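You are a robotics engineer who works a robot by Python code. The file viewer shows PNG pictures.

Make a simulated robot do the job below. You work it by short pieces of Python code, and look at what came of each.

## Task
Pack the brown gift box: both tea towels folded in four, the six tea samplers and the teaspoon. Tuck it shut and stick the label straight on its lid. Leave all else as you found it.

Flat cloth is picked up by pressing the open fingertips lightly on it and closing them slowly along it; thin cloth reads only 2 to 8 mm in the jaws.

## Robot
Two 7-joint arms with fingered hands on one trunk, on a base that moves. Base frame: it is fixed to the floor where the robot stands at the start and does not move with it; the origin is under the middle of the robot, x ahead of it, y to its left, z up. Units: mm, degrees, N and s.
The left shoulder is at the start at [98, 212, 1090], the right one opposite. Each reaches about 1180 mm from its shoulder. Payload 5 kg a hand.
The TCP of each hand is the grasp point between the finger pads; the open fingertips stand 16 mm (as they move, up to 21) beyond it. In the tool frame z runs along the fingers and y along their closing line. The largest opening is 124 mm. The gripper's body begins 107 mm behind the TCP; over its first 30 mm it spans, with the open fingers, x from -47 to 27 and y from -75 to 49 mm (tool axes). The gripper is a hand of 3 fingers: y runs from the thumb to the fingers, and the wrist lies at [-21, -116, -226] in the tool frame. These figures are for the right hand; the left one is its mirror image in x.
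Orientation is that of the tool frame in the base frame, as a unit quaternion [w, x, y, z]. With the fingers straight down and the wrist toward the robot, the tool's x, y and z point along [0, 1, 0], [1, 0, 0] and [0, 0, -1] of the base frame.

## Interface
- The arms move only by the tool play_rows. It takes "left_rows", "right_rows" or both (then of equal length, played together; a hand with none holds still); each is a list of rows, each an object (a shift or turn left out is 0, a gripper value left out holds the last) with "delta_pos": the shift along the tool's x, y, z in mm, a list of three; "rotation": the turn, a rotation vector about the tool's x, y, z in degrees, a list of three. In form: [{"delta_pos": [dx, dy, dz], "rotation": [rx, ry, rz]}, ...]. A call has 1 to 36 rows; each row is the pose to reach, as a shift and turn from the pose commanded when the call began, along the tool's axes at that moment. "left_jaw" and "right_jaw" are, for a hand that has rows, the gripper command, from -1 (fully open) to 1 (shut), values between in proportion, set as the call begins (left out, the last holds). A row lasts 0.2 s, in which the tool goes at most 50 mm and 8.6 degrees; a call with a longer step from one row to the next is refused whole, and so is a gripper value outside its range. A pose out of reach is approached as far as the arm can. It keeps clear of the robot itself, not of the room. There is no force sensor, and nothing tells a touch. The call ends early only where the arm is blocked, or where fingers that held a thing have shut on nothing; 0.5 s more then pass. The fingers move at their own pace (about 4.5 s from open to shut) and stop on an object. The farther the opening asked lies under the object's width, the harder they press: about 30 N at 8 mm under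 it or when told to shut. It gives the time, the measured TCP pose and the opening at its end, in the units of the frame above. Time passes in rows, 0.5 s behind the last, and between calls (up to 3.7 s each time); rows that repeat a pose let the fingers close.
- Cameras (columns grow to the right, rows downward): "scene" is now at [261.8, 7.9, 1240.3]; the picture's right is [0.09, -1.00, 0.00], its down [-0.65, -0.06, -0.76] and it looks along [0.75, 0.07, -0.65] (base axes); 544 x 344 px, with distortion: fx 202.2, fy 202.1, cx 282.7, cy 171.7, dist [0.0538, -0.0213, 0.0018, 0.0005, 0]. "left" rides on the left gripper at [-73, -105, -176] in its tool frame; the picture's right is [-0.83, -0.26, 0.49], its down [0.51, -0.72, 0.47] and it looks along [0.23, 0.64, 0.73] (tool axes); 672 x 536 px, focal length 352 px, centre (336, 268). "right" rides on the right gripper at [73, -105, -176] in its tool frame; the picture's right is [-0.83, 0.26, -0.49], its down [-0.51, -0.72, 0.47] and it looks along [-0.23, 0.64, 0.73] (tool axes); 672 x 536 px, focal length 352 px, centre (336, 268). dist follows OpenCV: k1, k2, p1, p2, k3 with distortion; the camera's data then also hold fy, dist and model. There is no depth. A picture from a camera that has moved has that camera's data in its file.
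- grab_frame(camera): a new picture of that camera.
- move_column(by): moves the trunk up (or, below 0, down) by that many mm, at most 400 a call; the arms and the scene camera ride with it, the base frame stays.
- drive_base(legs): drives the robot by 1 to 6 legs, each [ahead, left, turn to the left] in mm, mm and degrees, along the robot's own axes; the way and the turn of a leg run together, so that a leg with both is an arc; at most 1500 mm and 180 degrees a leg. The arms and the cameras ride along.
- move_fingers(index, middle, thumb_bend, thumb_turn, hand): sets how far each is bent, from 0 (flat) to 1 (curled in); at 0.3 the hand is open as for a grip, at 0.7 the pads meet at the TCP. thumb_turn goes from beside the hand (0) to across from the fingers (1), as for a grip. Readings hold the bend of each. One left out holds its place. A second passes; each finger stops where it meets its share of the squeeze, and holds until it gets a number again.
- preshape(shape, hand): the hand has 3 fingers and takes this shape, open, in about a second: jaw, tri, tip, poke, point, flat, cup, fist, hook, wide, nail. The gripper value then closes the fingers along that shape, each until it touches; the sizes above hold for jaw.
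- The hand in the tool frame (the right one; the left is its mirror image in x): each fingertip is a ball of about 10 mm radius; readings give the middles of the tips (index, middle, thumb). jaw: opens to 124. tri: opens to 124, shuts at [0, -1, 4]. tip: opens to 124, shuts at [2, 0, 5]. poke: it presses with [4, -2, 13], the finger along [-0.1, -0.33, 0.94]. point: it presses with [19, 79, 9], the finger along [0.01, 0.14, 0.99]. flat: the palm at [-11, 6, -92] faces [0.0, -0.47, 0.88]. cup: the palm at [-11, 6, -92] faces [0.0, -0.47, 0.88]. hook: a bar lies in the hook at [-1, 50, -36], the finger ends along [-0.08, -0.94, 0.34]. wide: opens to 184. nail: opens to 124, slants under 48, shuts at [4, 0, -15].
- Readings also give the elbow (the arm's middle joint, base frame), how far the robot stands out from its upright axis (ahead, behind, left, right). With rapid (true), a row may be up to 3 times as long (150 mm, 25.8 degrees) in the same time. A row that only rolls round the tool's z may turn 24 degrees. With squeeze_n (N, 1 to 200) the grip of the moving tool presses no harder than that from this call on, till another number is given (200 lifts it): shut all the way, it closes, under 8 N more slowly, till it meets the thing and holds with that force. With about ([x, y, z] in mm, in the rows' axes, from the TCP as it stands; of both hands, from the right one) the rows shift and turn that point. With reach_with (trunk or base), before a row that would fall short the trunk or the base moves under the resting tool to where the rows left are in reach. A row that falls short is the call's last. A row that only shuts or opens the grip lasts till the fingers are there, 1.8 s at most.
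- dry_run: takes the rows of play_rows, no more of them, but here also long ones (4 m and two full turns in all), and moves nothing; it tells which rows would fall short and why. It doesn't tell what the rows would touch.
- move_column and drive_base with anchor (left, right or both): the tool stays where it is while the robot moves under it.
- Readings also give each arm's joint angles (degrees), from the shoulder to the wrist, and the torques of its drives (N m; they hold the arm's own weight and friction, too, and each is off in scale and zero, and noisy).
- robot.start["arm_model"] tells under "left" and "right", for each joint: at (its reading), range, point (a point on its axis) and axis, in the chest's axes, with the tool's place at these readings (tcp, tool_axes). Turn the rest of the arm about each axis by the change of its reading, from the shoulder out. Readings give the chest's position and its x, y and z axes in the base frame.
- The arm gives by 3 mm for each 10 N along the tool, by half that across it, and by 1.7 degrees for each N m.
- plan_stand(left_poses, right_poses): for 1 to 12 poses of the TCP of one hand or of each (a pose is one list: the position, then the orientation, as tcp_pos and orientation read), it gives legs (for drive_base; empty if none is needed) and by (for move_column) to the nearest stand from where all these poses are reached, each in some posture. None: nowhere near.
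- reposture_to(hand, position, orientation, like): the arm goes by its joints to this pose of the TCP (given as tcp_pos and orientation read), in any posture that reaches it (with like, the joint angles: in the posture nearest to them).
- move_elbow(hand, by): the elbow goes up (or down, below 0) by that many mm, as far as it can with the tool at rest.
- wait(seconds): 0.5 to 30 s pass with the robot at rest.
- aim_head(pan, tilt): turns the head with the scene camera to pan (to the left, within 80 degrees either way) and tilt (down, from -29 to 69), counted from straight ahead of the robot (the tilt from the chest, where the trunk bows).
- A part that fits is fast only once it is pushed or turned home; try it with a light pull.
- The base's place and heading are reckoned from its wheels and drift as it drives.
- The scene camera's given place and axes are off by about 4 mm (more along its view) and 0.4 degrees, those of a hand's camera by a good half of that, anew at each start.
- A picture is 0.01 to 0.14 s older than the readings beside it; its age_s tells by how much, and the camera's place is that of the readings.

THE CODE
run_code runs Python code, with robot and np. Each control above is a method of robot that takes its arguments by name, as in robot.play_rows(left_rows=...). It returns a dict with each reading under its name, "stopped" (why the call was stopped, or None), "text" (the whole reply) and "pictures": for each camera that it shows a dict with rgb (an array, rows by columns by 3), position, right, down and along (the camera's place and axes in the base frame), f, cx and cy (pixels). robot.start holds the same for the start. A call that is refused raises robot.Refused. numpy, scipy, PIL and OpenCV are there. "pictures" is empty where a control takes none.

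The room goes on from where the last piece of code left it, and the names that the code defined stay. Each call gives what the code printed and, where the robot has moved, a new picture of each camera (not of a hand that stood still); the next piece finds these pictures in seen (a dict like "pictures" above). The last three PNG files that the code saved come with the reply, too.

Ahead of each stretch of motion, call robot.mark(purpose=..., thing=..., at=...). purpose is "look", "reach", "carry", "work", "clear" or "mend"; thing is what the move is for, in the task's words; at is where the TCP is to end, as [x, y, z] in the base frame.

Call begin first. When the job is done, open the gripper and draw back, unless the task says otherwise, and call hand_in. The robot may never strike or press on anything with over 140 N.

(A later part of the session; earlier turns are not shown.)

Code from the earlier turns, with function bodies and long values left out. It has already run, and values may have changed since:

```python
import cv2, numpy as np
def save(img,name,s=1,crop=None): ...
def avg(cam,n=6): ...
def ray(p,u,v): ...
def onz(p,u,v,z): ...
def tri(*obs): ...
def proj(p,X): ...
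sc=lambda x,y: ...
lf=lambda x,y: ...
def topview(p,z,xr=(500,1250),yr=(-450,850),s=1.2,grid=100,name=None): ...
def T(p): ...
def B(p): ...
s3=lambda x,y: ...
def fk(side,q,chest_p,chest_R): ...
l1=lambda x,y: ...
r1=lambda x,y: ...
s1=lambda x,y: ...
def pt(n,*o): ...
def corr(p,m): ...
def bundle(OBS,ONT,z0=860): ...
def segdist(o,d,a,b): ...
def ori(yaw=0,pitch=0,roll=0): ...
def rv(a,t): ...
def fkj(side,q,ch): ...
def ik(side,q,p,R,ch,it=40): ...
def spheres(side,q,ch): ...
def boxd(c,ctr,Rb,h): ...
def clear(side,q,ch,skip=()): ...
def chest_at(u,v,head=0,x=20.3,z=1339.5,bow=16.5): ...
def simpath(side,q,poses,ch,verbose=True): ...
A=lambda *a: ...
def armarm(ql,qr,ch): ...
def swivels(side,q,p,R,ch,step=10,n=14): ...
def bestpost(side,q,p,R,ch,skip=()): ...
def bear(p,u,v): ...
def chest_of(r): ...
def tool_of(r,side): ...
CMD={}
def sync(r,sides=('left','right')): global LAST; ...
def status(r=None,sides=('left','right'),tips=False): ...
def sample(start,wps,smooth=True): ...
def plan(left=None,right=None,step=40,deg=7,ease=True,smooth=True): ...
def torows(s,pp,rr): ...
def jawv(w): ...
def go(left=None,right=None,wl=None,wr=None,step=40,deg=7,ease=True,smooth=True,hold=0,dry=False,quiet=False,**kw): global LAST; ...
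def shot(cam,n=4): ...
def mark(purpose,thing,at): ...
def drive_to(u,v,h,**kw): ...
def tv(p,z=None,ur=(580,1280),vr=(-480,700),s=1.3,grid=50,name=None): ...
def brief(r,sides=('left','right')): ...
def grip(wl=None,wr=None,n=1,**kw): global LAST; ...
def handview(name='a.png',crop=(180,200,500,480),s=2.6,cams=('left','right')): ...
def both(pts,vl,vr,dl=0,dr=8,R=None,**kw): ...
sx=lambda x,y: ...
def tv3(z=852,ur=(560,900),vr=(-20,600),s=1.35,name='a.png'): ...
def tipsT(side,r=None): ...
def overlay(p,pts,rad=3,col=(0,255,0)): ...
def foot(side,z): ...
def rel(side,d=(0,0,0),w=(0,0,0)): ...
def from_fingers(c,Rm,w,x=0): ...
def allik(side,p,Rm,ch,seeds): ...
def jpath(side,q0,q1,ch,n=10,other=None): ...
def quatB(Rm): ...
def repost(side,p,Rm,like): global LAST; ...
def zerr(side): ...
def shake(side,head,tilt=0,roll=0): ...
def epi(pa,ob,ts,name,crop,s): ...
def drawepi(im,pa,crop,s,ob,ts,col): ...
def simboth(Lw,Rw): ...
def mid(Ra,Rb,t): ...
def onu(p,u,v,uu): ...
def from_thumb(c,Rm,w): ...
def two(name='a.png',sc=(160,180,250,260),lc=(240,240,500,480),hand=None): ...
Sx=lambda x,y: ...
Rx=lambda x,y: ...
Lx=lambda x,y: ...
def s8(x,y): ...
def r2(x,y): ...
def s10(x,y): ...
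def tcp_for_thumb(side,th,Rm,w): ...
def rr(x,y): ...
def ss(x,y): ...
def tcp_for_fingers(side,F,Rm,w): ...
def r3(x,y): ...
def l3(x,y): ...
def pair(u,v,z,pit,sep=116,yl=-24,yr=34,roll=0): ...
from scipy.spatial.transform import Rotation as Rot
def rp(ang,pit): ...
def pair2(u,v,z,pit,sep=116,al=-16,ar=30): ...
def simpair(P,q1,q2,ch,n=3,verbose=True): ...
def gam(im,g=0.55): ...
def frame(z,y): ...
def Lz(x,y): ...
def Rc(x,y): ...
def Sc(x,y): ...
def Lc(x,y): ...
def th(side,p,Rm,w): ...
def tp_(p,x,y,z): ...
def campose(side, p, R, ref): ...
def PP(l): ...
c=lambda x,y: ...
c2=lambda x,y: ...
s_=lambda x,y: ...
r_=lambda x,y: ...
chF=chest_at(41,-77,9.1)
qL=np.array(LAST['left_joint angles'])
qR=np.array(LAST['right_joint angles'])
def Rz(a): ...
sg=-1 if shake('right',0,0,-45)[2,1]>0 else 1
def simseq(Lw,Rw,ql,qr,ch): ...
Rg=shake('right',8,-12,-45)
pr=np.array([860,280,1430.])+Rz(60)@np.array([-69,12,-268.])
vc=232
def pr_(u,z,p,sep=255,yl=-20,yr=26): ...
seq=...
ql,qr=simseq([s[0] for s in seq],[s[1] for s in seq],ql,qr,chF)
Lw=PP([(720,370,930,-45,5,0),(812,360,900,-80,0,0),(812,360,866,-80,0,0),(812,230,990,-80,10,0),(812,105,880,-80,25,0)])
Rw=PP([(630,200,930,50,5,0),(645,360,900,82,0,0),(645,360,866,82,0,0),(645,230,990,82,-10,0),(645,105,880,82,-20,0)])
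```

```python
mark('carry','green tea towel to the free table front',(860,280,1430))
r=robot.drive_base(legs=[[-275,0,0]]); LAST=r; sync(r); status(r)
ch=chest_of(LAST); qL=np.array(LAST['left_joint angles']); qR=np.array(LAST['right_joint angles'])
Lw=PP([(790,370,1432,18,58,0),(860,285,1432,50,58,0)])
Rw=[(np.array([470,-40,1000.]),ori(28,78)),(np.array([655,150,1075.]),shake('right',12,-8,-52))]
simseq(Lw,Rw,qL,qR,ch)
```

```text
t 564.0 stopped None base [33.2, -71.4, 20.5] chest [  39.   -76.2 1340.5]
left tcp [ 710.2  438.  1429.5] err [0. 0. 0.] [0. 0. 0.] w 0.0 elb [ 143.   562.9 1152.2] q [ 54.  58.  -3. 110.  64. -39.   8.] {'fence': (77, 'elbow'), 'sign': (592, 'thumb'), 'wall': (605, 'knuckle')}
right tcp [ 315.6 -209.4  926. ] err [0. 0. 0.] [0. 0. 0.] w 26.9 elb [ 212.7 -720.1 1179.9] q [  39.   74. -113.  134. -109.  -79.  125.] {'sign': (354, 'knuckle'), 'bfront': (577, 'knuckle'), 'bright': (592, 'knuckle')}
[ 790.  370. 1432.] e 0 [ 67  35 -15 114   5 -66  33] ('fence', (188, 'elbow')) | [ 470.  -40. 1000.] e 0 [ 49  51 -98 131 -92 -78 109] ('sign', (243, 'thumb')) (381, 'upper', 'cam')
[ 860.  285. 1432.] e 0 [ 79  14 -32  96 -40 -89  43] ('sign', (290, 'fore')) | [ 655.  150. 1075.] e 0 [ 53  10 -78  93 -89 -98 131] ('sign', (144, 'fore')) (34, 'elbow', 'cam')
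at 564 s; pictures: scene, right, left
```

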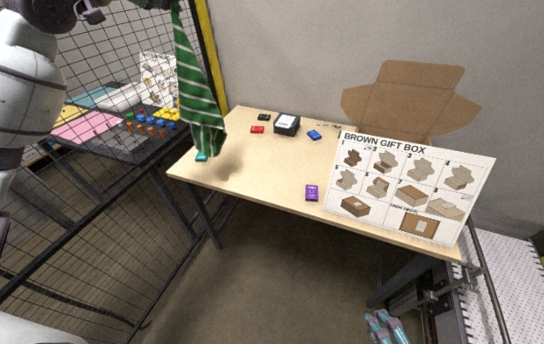

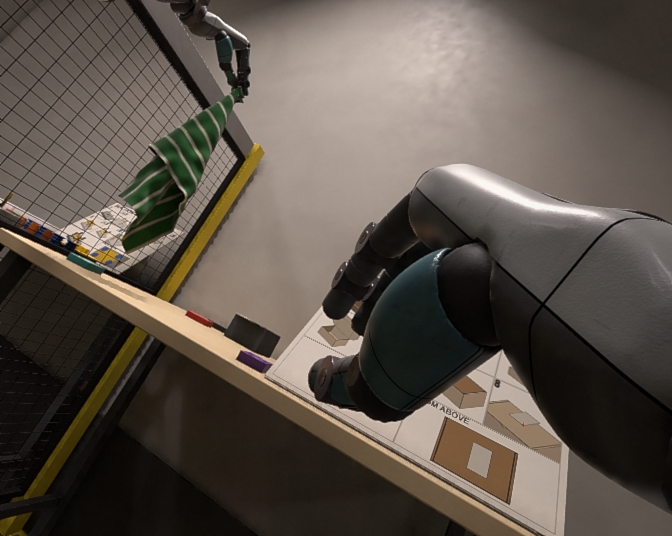

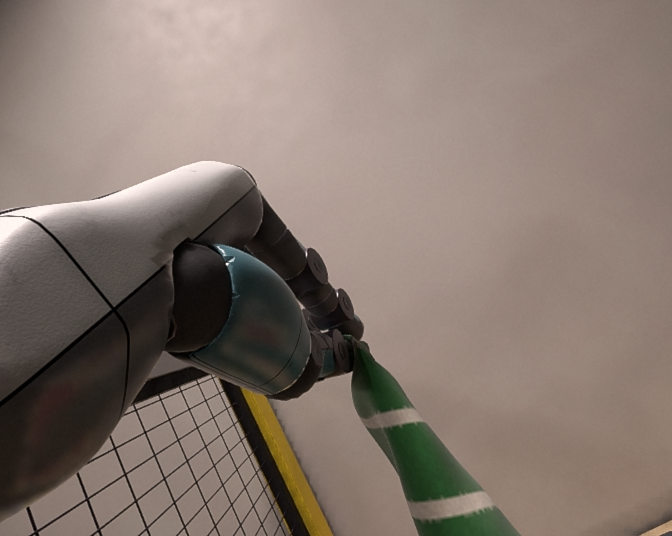

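```python
Lw=PP([(800,380,1432,18,58,0),(885,305,1432,48,58,0)])
Rw=[(np.array([480,-40,1000.]),ori(28,78)),(np.array([715,185,1095.]),shake('right',12,-10,-52))]
simseq(Lw,Rw,qL,qR,ch)
mark('reach','green tea towel, second corner',(830,255,1165))
go(left=Lw,right=Rw,wr=55,step=35,deg=5)
print(armarm(LAST['left_joint angles'],LAST['right_joint angles'],chest_of(LAST)))
```

```text
[ 800.  380. 1432.] e 0 [ 67  35 -15 112   6 -64  32] ('fence', (189, 'elbow')) | [ 480.  -40. 1000.] e 0 [ 49  51 -98 130 -92 -78 109] ('sign', (234, 'thumb')) (383, 'upper', 'cam')
[ 885.  305. 1432.] e 0 [ 79  14 -30  93 -38 -83  43] ('sign', (296, 'fore')) | [ 715.  185. 1095.] e 0 [ 58   5 -76  83 -86 -95 136] ('sign', (116, 'fore')) (36, 'elbow', 'cam')
t 568.9 stopped None base [33.2, -71.4, 20.5] chest [  38.4  -76.2 1340.5]
left tcp [ 885.   306.2 1432.2] err [0.  1.2 0.2] [-0.1  0.1  0. ] w 0.0 elb [ 432.2  297.8 1142.1] q [ 78.  14. -29.  93. -38. -83.  42.] {'sign': (296, 'fore'), 'fence': (342, 'elbow'), 'lid': (360, 'cam')}
right tcp [ 714.2  184.5 1095.2] err [-0.8 -0.5  0.2] [ 0.1 -0.3 -0. ] w 53.0 elb [ 411.1 -236.6  980. ] q [ 58.   5. -76.  83. -87. -95. 136.] {'sign': (117, 'fore'), 'bfront': (334, 'knuckle'), 'bleft': (334, 'knuckle')}
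(33, 'elbow', 'cam')
at 569 s; pictures: scene, right, left
```

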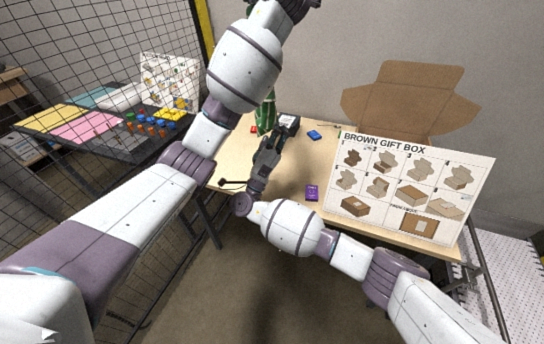

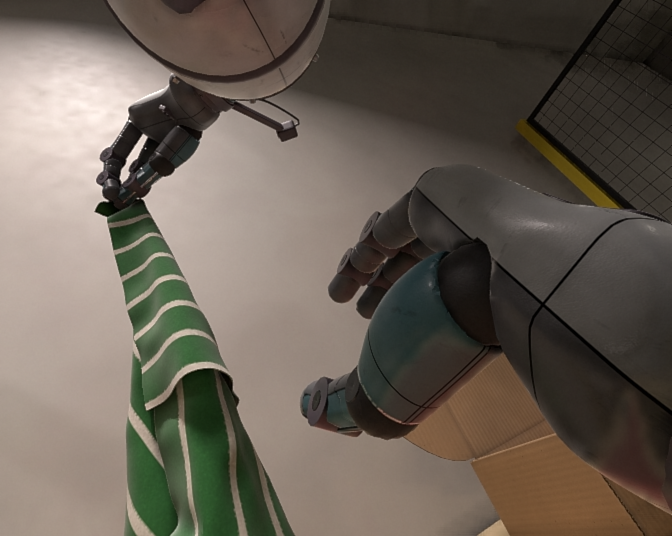

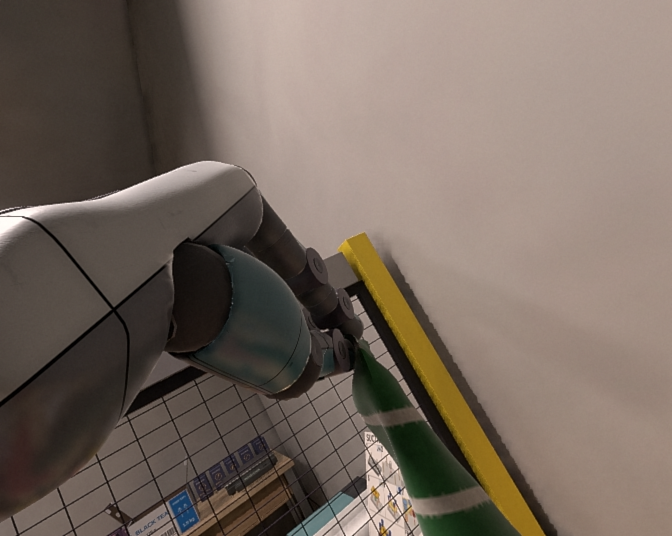

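```python
S=shot('scene',3); Rr=shot('right',3)
save(S['rgb'],'s.png',6,crop=(190,0,340,180)); save(gam(Rr['rgb'],0.7),'r.png',2)
```

```text
at 572 s; pictures: s.png, r.png
```

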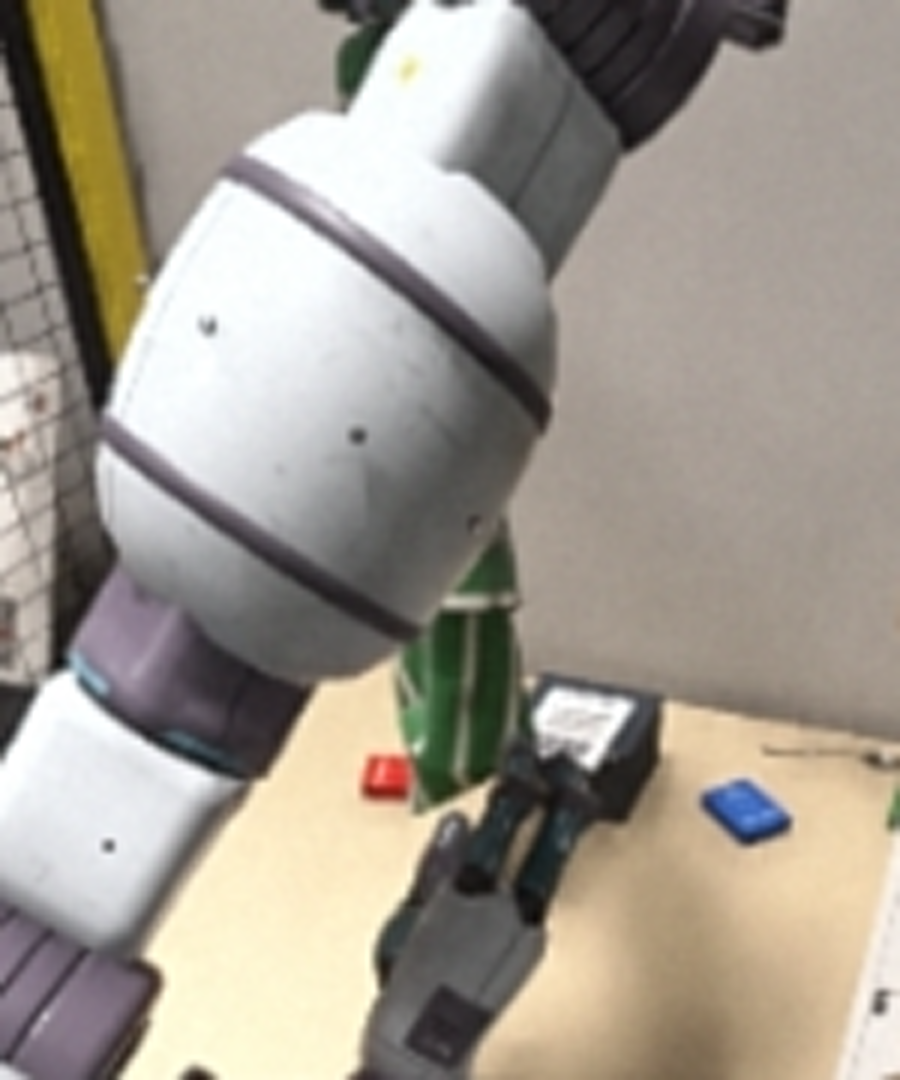

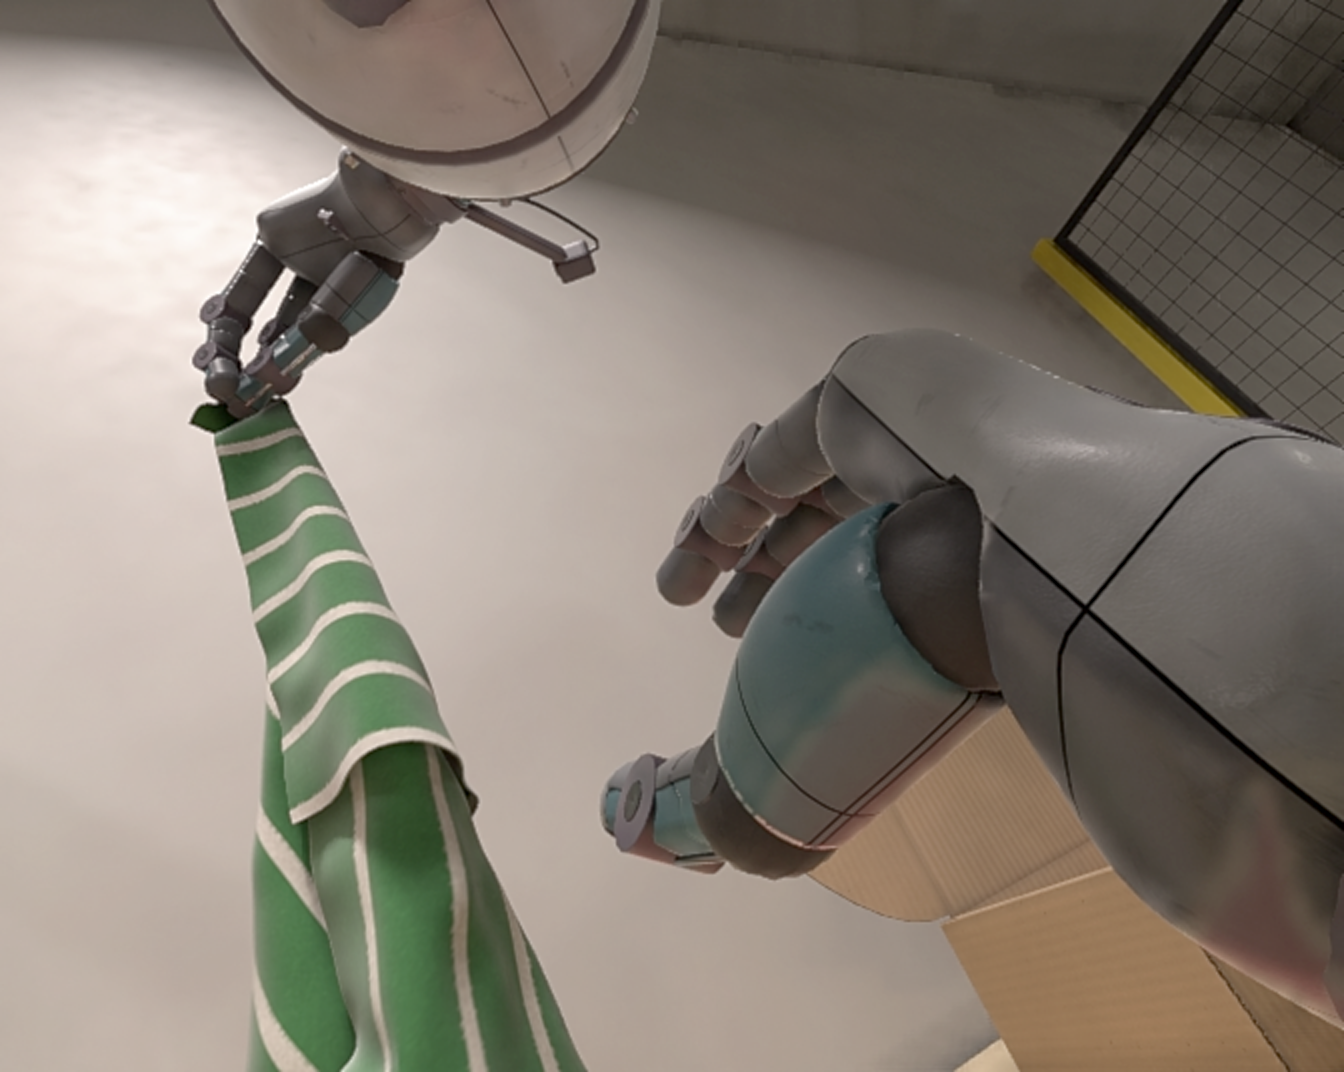

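```python
print(T(np.array(Rr['position'])))
for n,(x,y,z) in dict(A=(293,822,1150),e1=(330,797,1143),e2=(357,760,1137),e3=(400,738,1130),e4=(450,748,1118),e5=(475,800,1098),h1=(283,750,1190),h2=(270,682,1229),h3=(253,617,1268)).items():
    print(n,tp_(Rr,x/2,y/2,z))
save(gam(Rr['rgb'],0.6),'r.png',6,crop=(100,320,300,536))
```

```text
[ 522.3  272.3 1025.4]
A [ 900.  312. 1150.]
e1 [ 861.  293. 1143.]
e2 [ 812.  279. 1137.]
e3 [ 785.  263. 1130.]
e4 [ 776.  249. 1118.]
e5 [ 777.  245. 1098.]
h1 [ 908.  314. 1190.]
h2 [ 907.  315. 1229.]
h3 [ 902.  319. 1268.]
at 572 s; pictures: r.png
```

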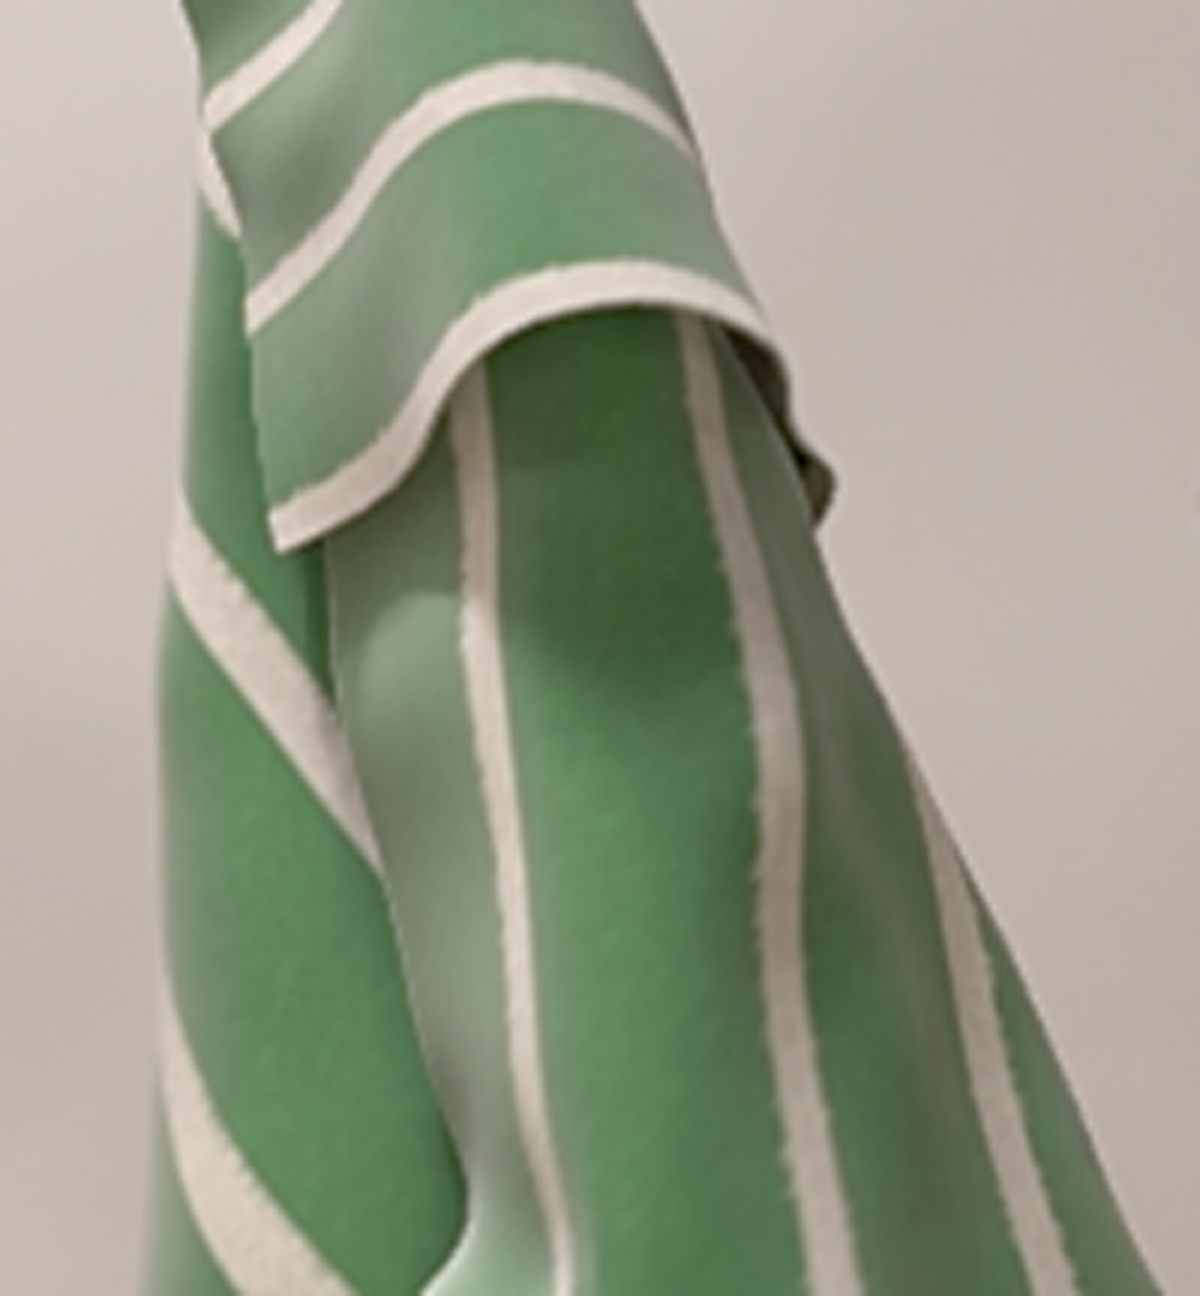

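```python
s_=lambda x,y:(190+x/6,y/6)
pt('right end',(S,*s_(518,600)),(Rr,455/2,755/2))
pt('stripeA',(S,*s_(474,612)),(Rr,357/2,770/2))
pt('stripeB',(S,*s_(512,612)),(Rr,432/2,748/2))
for u in (800,820,840,860,880,900):
    Q=[np.array(onu(Rr,x/2,y/2,u),float) for x,y in [(293,819),(283,745),(270,680),(253,617),(243,560),(229,506),(219,451)]]
    print(u,np.round(Q[0]),[round(q[2]) for q in Q],np.round(Q[-1]))
```

```text
right end [ 869.4  230.9 1143.3] [8.8, 8.8]
stripeA [ 853.5  264.5 1140.3] [17.9, 17.9]
stripeB [ 857.3  235.9 1142.9] [14.5, 14.5]
800 [ 800.  302. 1118.] [1118, 1146, 1173, 1203, 1232, 1262, 1296] [ 800.  312. 1296.]
820 [ 820.  304. 1125.] [1125, 1154, 1184, 1216, 1247, 1279, 1315] [ 820.  315. 1315.]
840 [ 840.  306. 1131.] [1131, 1163, 1194, 1228, 1261, 1296, 1335] [ 840.  318. 1335.]
860 [ 860.  308. 1138.] [1138, 1172, 1205, 1241, 1276, 1313, 1354] [ 860.  321. 1354.]
880 [ 880.  310. 1145.] [1145, 1180, 1216, 1254, 1291, 1330, 1374] [ 880.  324. 1374.]
900 [ 900.  312. 1151.] [1151, 1189, 1226, 1267, 1306, 1347, 1393] [ 900.  327. 1393.]
at 572 s; pictures: none, as the robot has not moved
```

```python
ch=chest_of(LAST); qL=np.array(LAST['left_joint angles']); qR=np.array(LAST['right_joint angles'])
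for yaw,roll,pos in [(-85,0,(760,230)),(-100,0,(740,200)),(-70,35,(760,230)),(-70,-35,(760,230))]:
    Rl=ori(yaw,58)@Rot.from_euler('z',roll,degrees=True).as_matrix()
    Lw=PP([(850,290,1432,0,58,0),(800,260,1432,-45,58,0)])+[(np.array([*pos,1432.]),Rl)]
    Rw=[(np.array([700,130,1110.]),shake('right',35,-4,-40)),(np.array([710,90,1140.]),shake('right',60,5,-20)),(np.array([pos[0],pos[1]-110,1175.]),shake('right',85,10,0))]
    print(yaw,roll); simseq(Lw,Rw,qL,qR,ch)
```

```text
-85 0
[ 850.  290. 1432.] e 0 [ 71  33 -19 106  22 -53  25] ('fence', (203, 'elbow')) | [ 700.  130. 1110.] e 0 [ 56  21 -75 105 -72 -79 148] ('sign', (131, 'knuckle')) (227, 'fore', 'cam')
[ 800.  260. 1432.] e 0 [ 75  42 -21  90 106 -47 -34] ('fence', (145, 'elbow')) | [ 710.   90. 1140.] e 0 [ 60  37 -69 119 -39 -56 155] ('sign', (79, 'knuckle')) (377, 'thumb', 'knuckle')
[ 760.  230. 1432.] e 0 [ 86  29 -20  63 131 -88 -54] ('fence', (182, 'fore')) | [ 760.  120. 1175.] e 0 [ 80  41 -75 111   4 -30 152] ('sign', (60, 'palm')) (332, 'thumb', 'knuckle')
-100 0
[ 850.  290. 1432.] e 0 [ 71  33 -19 106  22 -53  25] ('fence', (203, 'elbow')) | [ 700.  130. 1110.] e 0 [ 56  21 -75 105 -72 -79 148] ('sign', (131, 'knuckle')) (227, 'fore', 'cam')
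[ 800.  260. 1432.] e 0 [ 75  42 -21  90 106 -47 -34] ('fence', (145, 'elbow')) | [ 710.   90. 1140.] e 0 [ 60  37 -69 119 -39 -56 155] ('sign', (79, 'knuckle')) (377, 'thumb', 'knuckle')
[ 740.  200. 1432.] e 0 [  90   24  -22   55  137 -101  -55] ('fence', (220, 'fore')) | [ 740.   90. 1175.] e 0 [ 79  46 -74 115   4 -30 152] ('sign', (56, 'knuckle')) (330, 'thumb', 'knuckle')
-70 35
[ 850.  290. 1432.] e 0 [ 71  33 -19 106  22 -53  25] ('fence', (203, 'elbow')) | [ 700.  130. 1110.] e 0 [ 56  21 -75 105 -72 -79 148] ('sign', (131, 'knuckle')) (227, 'fore', 'cam')
[ 800.  260. 1432.] e 0 [ 75  42 -21  90 106 -47 -34] ('fence', (145, 'elbow')) | [ 710.   90. 1140.] e 0 [ 60  37 -69 119 -39 -56 155] ('sign', (79, 'knuckle')) (377, 'thumb', 'knuckle')
[ 760.  230. 1432.] e 0 [ 88  28 -18  62 129 -96 -80] ('fence', (187, 'fore')) | [ 760.  120. 1175.] e 0 [ 80  41 -75 111   4 -30 152] ('sign', (60, 'palm')) (334, 'knuckle', 'thumb')
-70 -35
[ 850.  290. 1432.] e 0 [ 71  33 -19 106  22 -53  25] ('fence', (203, 'elbow')) | [ 700.  130. 1110.] e 0 [ 56  21 -75 105 -72 -79 148] ('sign', (131, 'knuckle')) (227, 'fore', 'cam')
[ 800.  260. 1432.] e 0 [ 75  42 -21  90 106 -47 -34] ('fence', (145, 'elbow')) | [ 710.   90. 1140.] e 0 [ 60  37 -69 119 -39 -56 155] ('sign', (79, 'knuckle')) (377, 'thumb', 'knuckle')
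[ 760.  230. 1432.] e 0 [ 77  45 -26  92 111 -51  -5] ('fence', (128, 'elbow')) | [ 760.  120. 1175.] e 0 [ 80  41 -75 111   4 -30 152] ('sign', (60, 'palm')) (320, 'thumb', 'thumb')
at 572 s; pictures: none, as the robot has not moved
```

```python
Lw=PP([(850,300,1432,0,58,0),(800,290,1432,-45,58,0),(755,280,1432,-88,58,0)])
Rw=[(np.array([700,150,1110.]),shake('right',32,-4,-40)),(np.array([715,125,1135.]),shake('right',55,3,-22)),(np.array([745,125,1160.]),shake('right',78,8,-5))]
simseq(Lw,Rw,qL,qR,ch)
go(left=Lw,right=Rw,wr=42,step=30,deg=6)
```

```text
[ 850.  300. 1432.] e 0 [ 70  34 -19 105  23 -52  24] ('fence', (197, 'elbow')) | [ 700.  150. 1110.] e 0 [ 56  17 -74 102 -73 -82 145] ('sign', (138, 'fore')) (205, 'fore', 'cam')
[ 800.  290. 1432.] e 0 [ 75  43 -20  87 109 -49 -37] ('fence', (140, 'elbow')) | [ 715.  125. 1135.] e 0 [ 59  29 -69 115 -46 -61 154] ('sign', (99, 'knuckle')) (361, 'upper', 'cam')
[ 755.  280. 1432.] e 0 [ 89  30 -20  54 133 -96 -56] ('fence', (144, 'fore')) | [ 745.  125. 1160.] e 0 [ 71  38 -69 114 -10 -38 154] ('sign', (69, 'palm')) (367, 'elbow', 'thumb')
t 578.0 stopped None base [33.2, -71.4, 20.5] chest [  38.2  -76.  1340.7]
left tcp [ 754.8  280.1 1432.6] err [-0.2  0.1  0.6] [ 0.2 -0.1  0.2] w 0.0 elb [ 395.3  422.8 1239. ] q [ 89.  29. -18.  54. 131. -97. -56.] {'fence': (144, 'fore'), 'wall': (475, 'fore'), 'sign': (509, 'thumb')}
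right tcp [ 744.7  124.  1160.7] err [-0.3 -1.   0.7] [-0.1 -0.1 -0. ] w 40.5 elb [ 446.5 -488.9 1088.1] q [ 66.  37. -64. 114.  -8. -38. 147.] {'sign': (69, 'palm'), 'bfront': (235, 'knuckle'), 'bleft': (235, 'knuckle')}
at 578 s; pictures: scene, right, left
```

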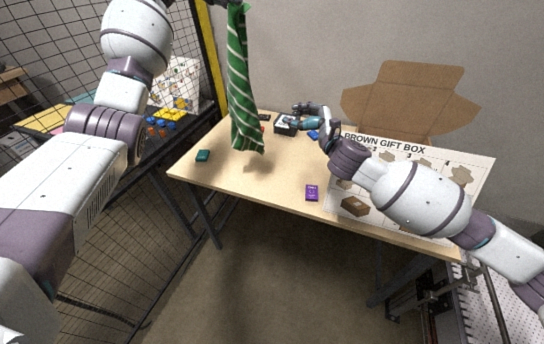

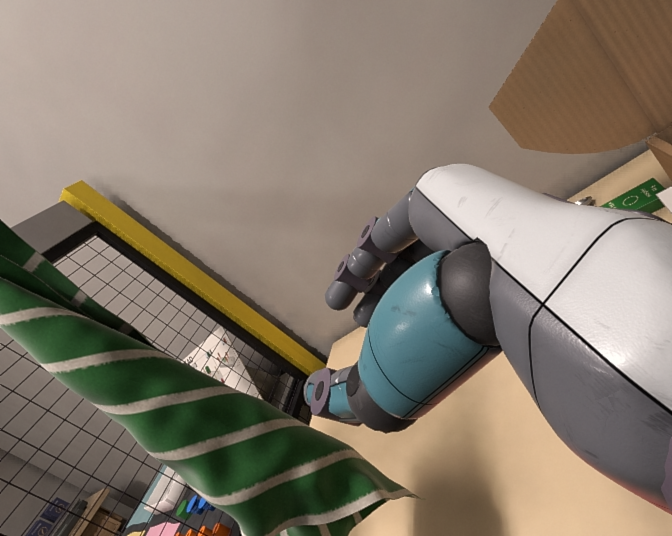

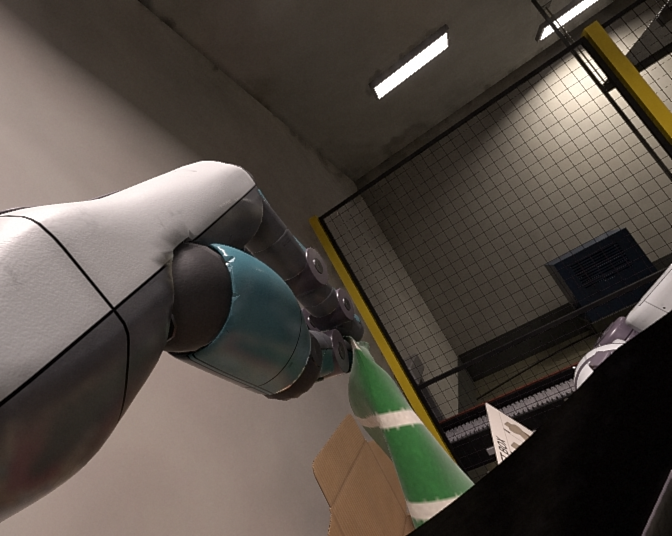

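```python
S=shot('scene',3); Rr=shot('right',3)
save(S['rgb'],'s.png',6,crop=(170,0,320,180)); save(gam(Rr['rgb'],0.7),'r.png',2)
```

```text
at 580 s; pictures: s.png, r.png
```

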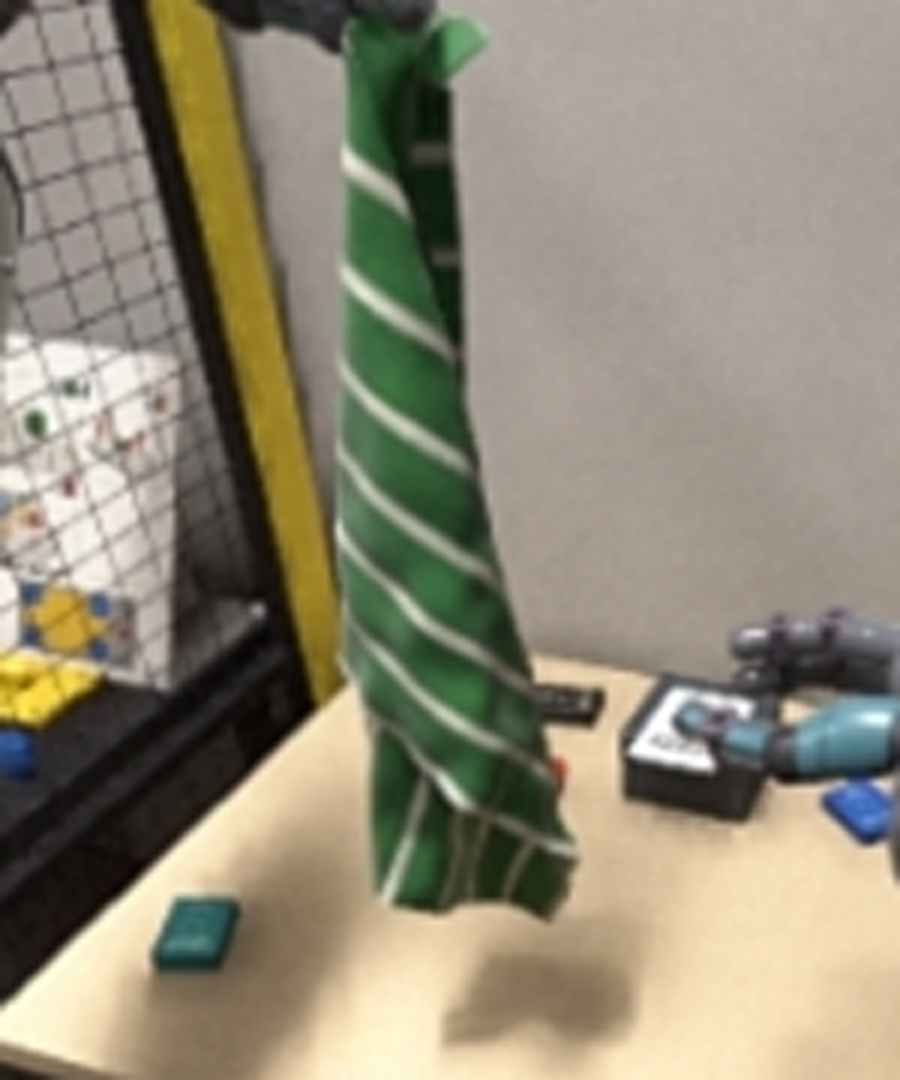

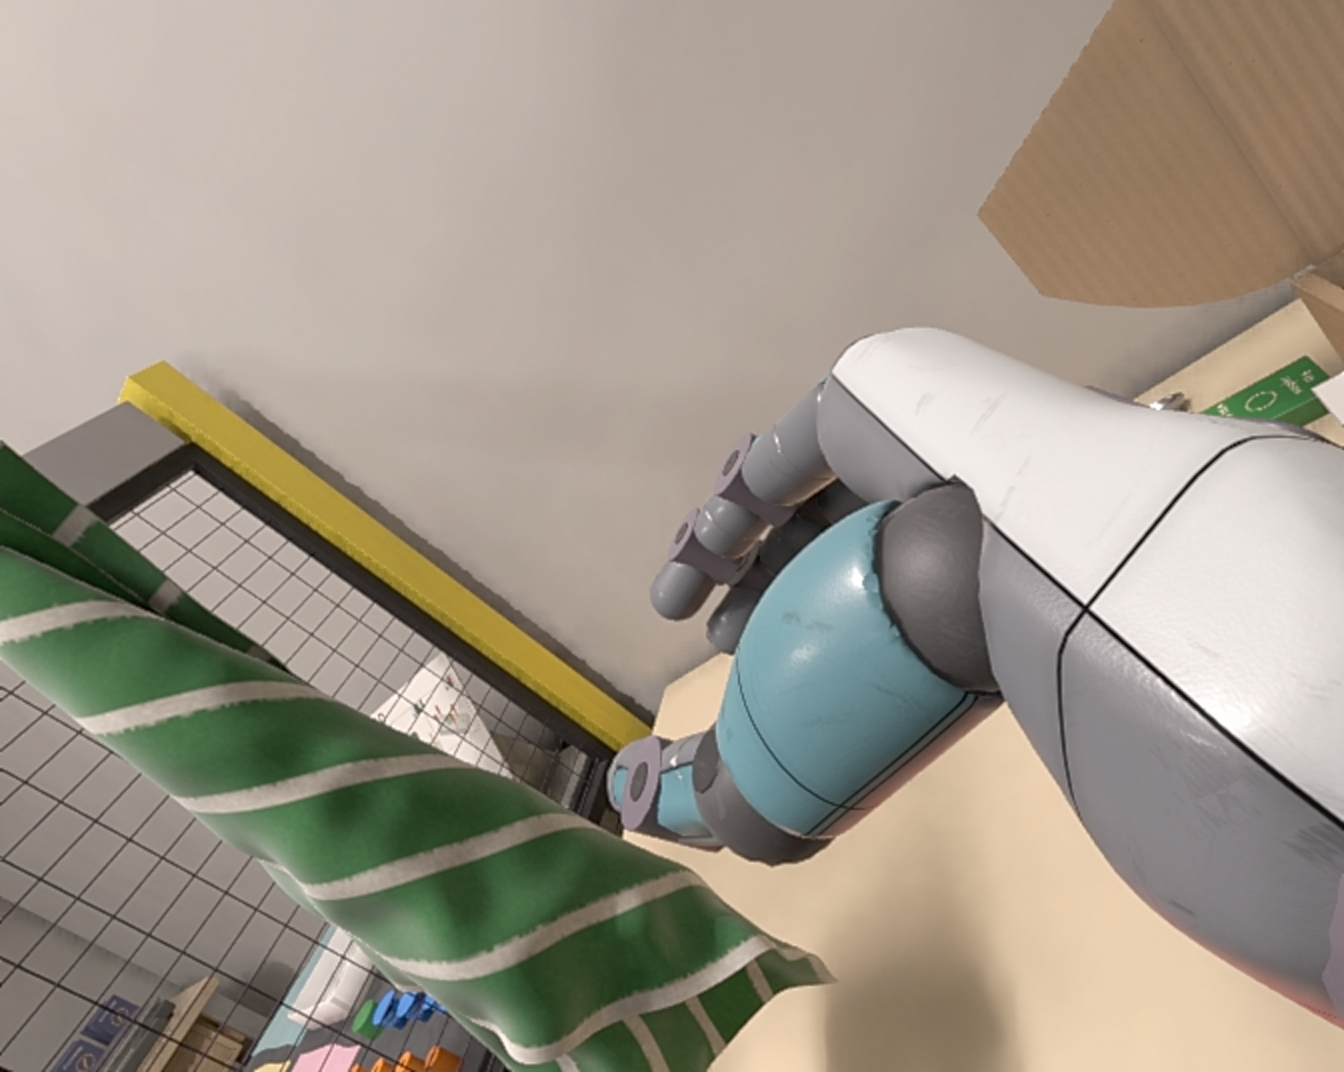

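```python
s_=lambda x,y:(170+x/6,y/6)
t0=CMD['left'][0]
def relp(n,*o):
    X=pt(n,*o); d=X-t0; print('   rel',np.round(d),'r',round(np.hypot(d[0],d[1])),'head',round(np.degrees(np.arctan2(d[1],d[0]))))
relp('edge right',(S,*s_(577,852)),(Rr,765/2,945/2))
relp('edge kink',(S,*s_(465,803)),(Rr,530/2,1057/2))
relp('hem s5',(S,*s_(462,257)),(Rr,88/2,512/2))
relp('bottom',(S,*s_(553,918)),(Rr,833/2,980/2))
for z in (1150,): 
    print(proj(Rr,B(np.array([t0+Rz(-136)@np.array([10,5,0])+[0,0,-282]]))))
ch=chest_of(LAST); qL=np.array(LAST['left_joint angles']); qR=np.array(LAST['right_joint angles'])
for yaw,pit,roll in [(-88,58,40),(-88,58,60),(-80,58,70),(-100,58,30),(-115,58,0),(-125,58,0)]:
    Rl=ori(yaw,pit)@Rot.from_euler('z',roll,degrees=True).as_matrix()
    print(yaw,pit,roll,end=' '); simpath('left',qL,[(np.array([720,260,1432.]),Rl)],ch)
```

```text
edge right [ 748.2  221.1 1024. ] [2.2, 2.2]
   rel [  -7.  -59. -408.] r 59 head -97
edge kink [ 681.5  259.  1097.8] [0.9, 0.9]
   rel [ -73.  -21. -334.] r 76 head -164
hem s5 [ 769.4  270.3 1344.4] [0.1, 0.1]
   rel [ 14. -10. -88.] r 17 head -34
bottom [775.4 255.7 938.3] [1.5, 1.5]
   rel [  20.  -24. -494.] r 32 head -50
[[239.8 409.8]]
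-88 58 40 left [ 720.  260. 1432.] err 0 q [  99.   31.  -41.   48.  152. -114.  -95.] elb [ 402.  429. 1309.] {'fence': (170, 'fore'), 'table': (417, 'elbow'), 'wall': (440, 'fore')}
-88 58 60 left [ 720.  260. 1432.] err 32 q [ 108.   37.  -65.   53.  163. -113. -120.] elb [ 375.  461. 1362.] {'fence': (169, 'fore'), 'wall': (451, 'fore'), 'table': (476, 'elbow')}
-80 58 70 left [ 720.  260. 1432.] err 12 q [ 113.   38.  -73.   52.  163. -114. -130.] elb [ 368.  465. 1390.] {'fence': (164, 'fore'), 'wall': (455, 'fore'), 'sign': (494, 'knuckle')}
-100 58 30 left [ 720.  260. 1432.] err 26 q [ 120.   41. -103.   42.  163. -112. -110.] elb [ 347.  481. 1417.] {'fence': (88, 'fore'), 'wall': (468, 'fore'), 'table': (487, 'thumb')}
-115 58 0 left [ 720.  260. 1432.] err 36 q [ 101.   30.  -50.   42.  163. -114.  -65.] elb [ 413.  416. 1317.] {'fence': (184, 'fore'), 'wall': (412, 'fore'), 'table': (420, 'elbow')}
-125 58 0 left [ 720.  260. 1432.] err 578 q [ 135.   50. -141.   39.  163. -114. -100.] elb [ 264.  529. 1467.] {'fence': (-89, 'fore'), 'table': (472, 'knuckle'), 'wall': (604, 'fore')}
at 580 s; pictures: none, as the robot has not moved
```

```python
for yaw,pit,roll in [(-88,58,42),(-75,58,55),(-60,58,70),(-88,72,45),(-70,72,65)]:
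  for pos in [(720,260,1432),(660,220,1432),(720,150,1432),(720,260,1380)]:
    Rl=ori(yaw,pit)@Rot.from_euler('z',roll,degrees=True).as_matrix()
    print(yaw,pit,roll,end=' '); simpath('left',qL,[(np.array(pos,float),Rl)],ch)
```

```text
-88 58 42 left [ 720.  260. 1432.] err 0 q [ 103.   33.  -52.   47.  159. -114. -100.] elb [ 395.  439. 1332.] {'fence': (167, 'fore'), 'wall': (437, 'fore'), 'table': (441, 'elbow')}
-88 58 42 left [ 660.  220. 1432.] err 0 q [  85.   25.  -12.   68.  138. -112.  -78.] elb [ 408.  393. 1209.] {'fence': (213, 'fore'), 'table': (324, 'elbow'), 'sign': (473, 'thumb')}
-88 58 42 left [ 720.  150. 1432.] err 0 q [  90.   18.  -17.   60.  132. -111.  -83.] elb [ 444.  345. 1237.] {'fence': (277, 'fore'), 'table': (334, 'elbow'), 'sign': (415, 'thumb')}
-88 58 42 left [ 720.  260. 1380.] err 0 q [  97.   33.  -46.   50.  154. -114. -101.] elb [ 391.  441. 1290.] {'fence': (167, 'fore'), 'table': (405, 'elbow'), 'wall': (437, 'fore')}
-75 58 55 left [ 720.  260. 1432.] err 0 q [  93.   30.  -24.   56.  136. -113.  -98.] elb [ 401.  425. 1272.] {'fence': (171, 'fore'), 'table': (384, 'elbow'), 'wall': (475, 'fore')}
-75 58 55 left [ 660.  220. 1432.] err 0 q [  84.   27.  -12.   75.  132. -109.  -86.] elb [ 393.  411. 1201.] {'fence': (203, 'fore'), 'table': (325, 'elbow'), 'sign': (481, 'thumb')}
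-75 58 55 left [ 720.  150. 1432.] err 0 q [  88.   21.  -16.   68.  127. -106.  -91.] elb [ 430.  366. 1224.] {'fence': (265, 'fore'), 'table': (328, 'elbow'), 'sign': (423, 'thumb')}
-75 58 55 left [ 720.  260. 1380.] err 0 q [  88.   30.  -23.   59.  135. -112. -101.] elb [ 390.  428. 1235.] {'fence': (170, 'fore'), 'table': (356, 'elbow'), 'sign': (463, 'knuckle')}
-60 58 70 left [ 720.  260. 1432.] err 0 q [  89.   29.  -15.   67.  123. -110. -102.] elb [ 395.  425. 1242.] {'fence': (175, 'fore'), 'table': (360, 'elbow'), 'sign': (492, 'knuckle')}
-60 58 70 left [ 660.  220. 1432.] err 0 q [  82.   31.  -11.   83.  125. -104.  -93.] elb [ 373.  434. 1197.] {'fence': (197, 'fore'), 'table': (332, 'elbow'), 'sign': (483, 'knuckle')}
-60 58 70 left [ 720.  150. 1432.] err 0 q [  86.   24.  -17.   77.  120. -101.  -97.] elb [ 412.  390. 1216.] {'fence': (250, 'elbow'), 'table': (329, 'elbow'), 'sign': (425, 'knuckle')}
-60 58 70 left [ 720.  260. 1380.] err 0 q [  84.   30.  -14.   70.  122. -109. -105.] elb [ 381.  428. 1205.] {'fence': (174, 'fore'), 'table': (335, 'elbow'), 'sign': (457, 'knuckle')}
-88 72 45 left [ 720.  260. 1432.] err 0 q [  93.   28.  -30.   48.  155. -114.  -99.] elb [ 409.  413. 1267.] {'fence': (174, 'fore'), 'table': (376, 'elbow'), 'wall': (434, 'fore')}
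-88 72 45 left [ 660.  220. 1432.] err 0 q [  80.   22.   -7.   69.  142. -109.  -83.] elb [ 406.  373. 1170.] {'fence': (216, 'fore'), 'table': (292, 'elbow'), 'sign': (458, 'thumb')}
-88 72 45 left [ 720.  150. 1432.] err 0 q [  85.   16.  -11.   60.  137. -108.  -89.] elb [ 441.  329. 1199.] {'fence': (279, 'fore'), 'table': (300, 'elbow'), 'sign': (400, 'thumb')}
-88 72 45 left [ 720.  260. 1380.] err 0 q [  90.   30.  -34.   49.  157. -114. -104.] elb [ 396.  424. 1243.] {'fence': (170, 'fore'), 'table': (360, 'elbow'), 'wall': (434, 'fore')}
-70 72 65 left [ 720.  260. 1432.] err 0 q [  86.   25.   -8.   61.  131. -112. -106.] elb [ 407.  398. 1216.] {'fence': (168, 'fore'), 'table': (331, 'elbow'), 'wall': (492, 'fore')}
-70 72 65 left [ 660.  220. 1432.] err 0 q [  78.   26.   -5.   78.  133. -105.  -98.] elb [ 384.  400. 1161.] {'fence': (199, 'fore'), 'table': (297, 'elbow'), 'sign': (475, 'thumb')}
-70 72 65 left [ 720.  150. 1432.] err 0 q [  82.   20.  -11.   72.  128. -102. -103.] elb [ 420.  359. 1182.] {'fence': (261, 'fore'), 'table': (295, 'elbow'), 'sign': (415, 'thumb')}
-70 72 65 left [ 720.  260. 1380.] err 0 q [  81.   25.   -8.   63.  130. -112. -109.] elb [ 394.  399. 1182.] {'fence': (168, 'fore'), 'table': (308, 'elbow'), 'sign': (460, 'knuckle')}
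at 580 s; pictures: none, as the robot has not moved
```

```python
def orr(yaw,pit,spin): return ori(yaw,pit)@Rot.from_euler('z',spin,degrees=True).as_matrix()
Lw=[(np.array([670,245,1432.]),orr(-86,58,36))]
Rw=[(np.array([690,115,1160.]),shake('right',94,6,-5))]
simseq(Lw,Rw,qL,qR,ch)
go(left=Lw,right=Rw,step=14,deg=4)
```

```text
[ 670.  245. 1432.] e 0 [  85   27  -12   66  137 -110  -75] ('fence', (186, 'fore')) | [ 690.  115. 1160.] e 0 [ 69  43 -67 115  -1 -18 146] ('sign', (77, 'palm')) (349, 'elbow', 'thumb')
t 582.7 stopped None base [33.2, -71.4, 20.5] chest [  38.5  -76.1 1340.3]
left tcp [ 669.7  245.9 1433.1] err [-0.3  0.9  1.1] [0.2 0.1 0.2] w 0.0 elb [ 396.7  410.  1211.9] q [  85.   27.  -13.   66.  137. -110.  -75.] {'fence': (185, 'fore'), 'sign': (492, 'thumb'), 'wall': (504, 'fore')}
right tcp [ 689.9  115.  1160.4] err [-0.1 -0.   0.4] [ 0.1 -0.  -0.1] w 40.5 elb [ 438.4 -534.1 1120.2] q [ 69.  43. -68. 115.  -1. -19. 147.] {'sign': (78, 'palm'), 'bfront': (245, 'palm'), 'bleft': (245, 'palm')}
at 583 s; pictures: scene, right, left
```

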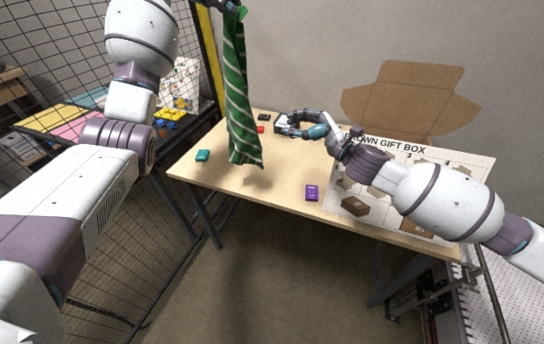

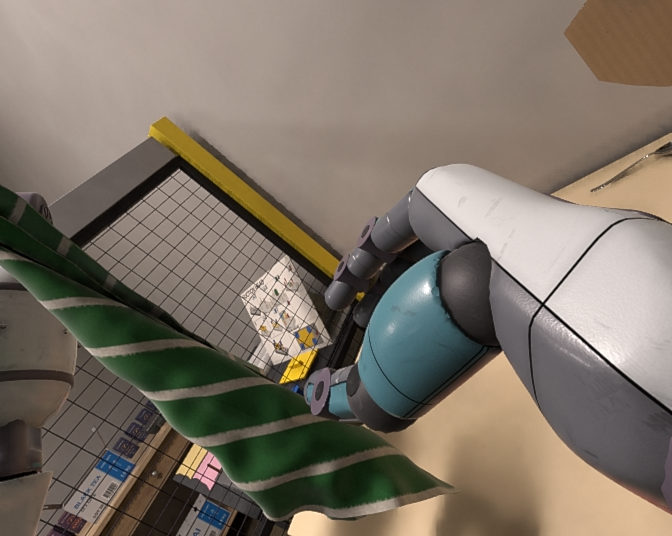

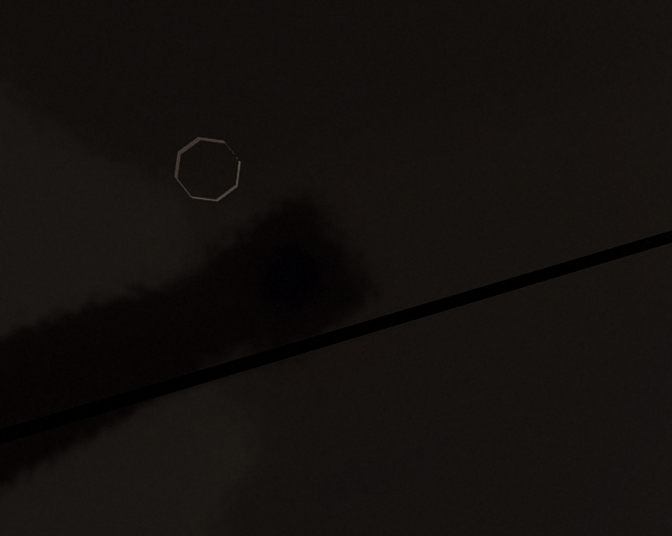

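```python
S=shot('scene',3); Rr=shot('right',3)
save(S['rgb'],'s.png',6,crop=(170,0,320,200)); save(gam(Rr['rgb'],0.6),'r.png',2)
```

```text
at 586 s; pictures: s.png, r.png
```

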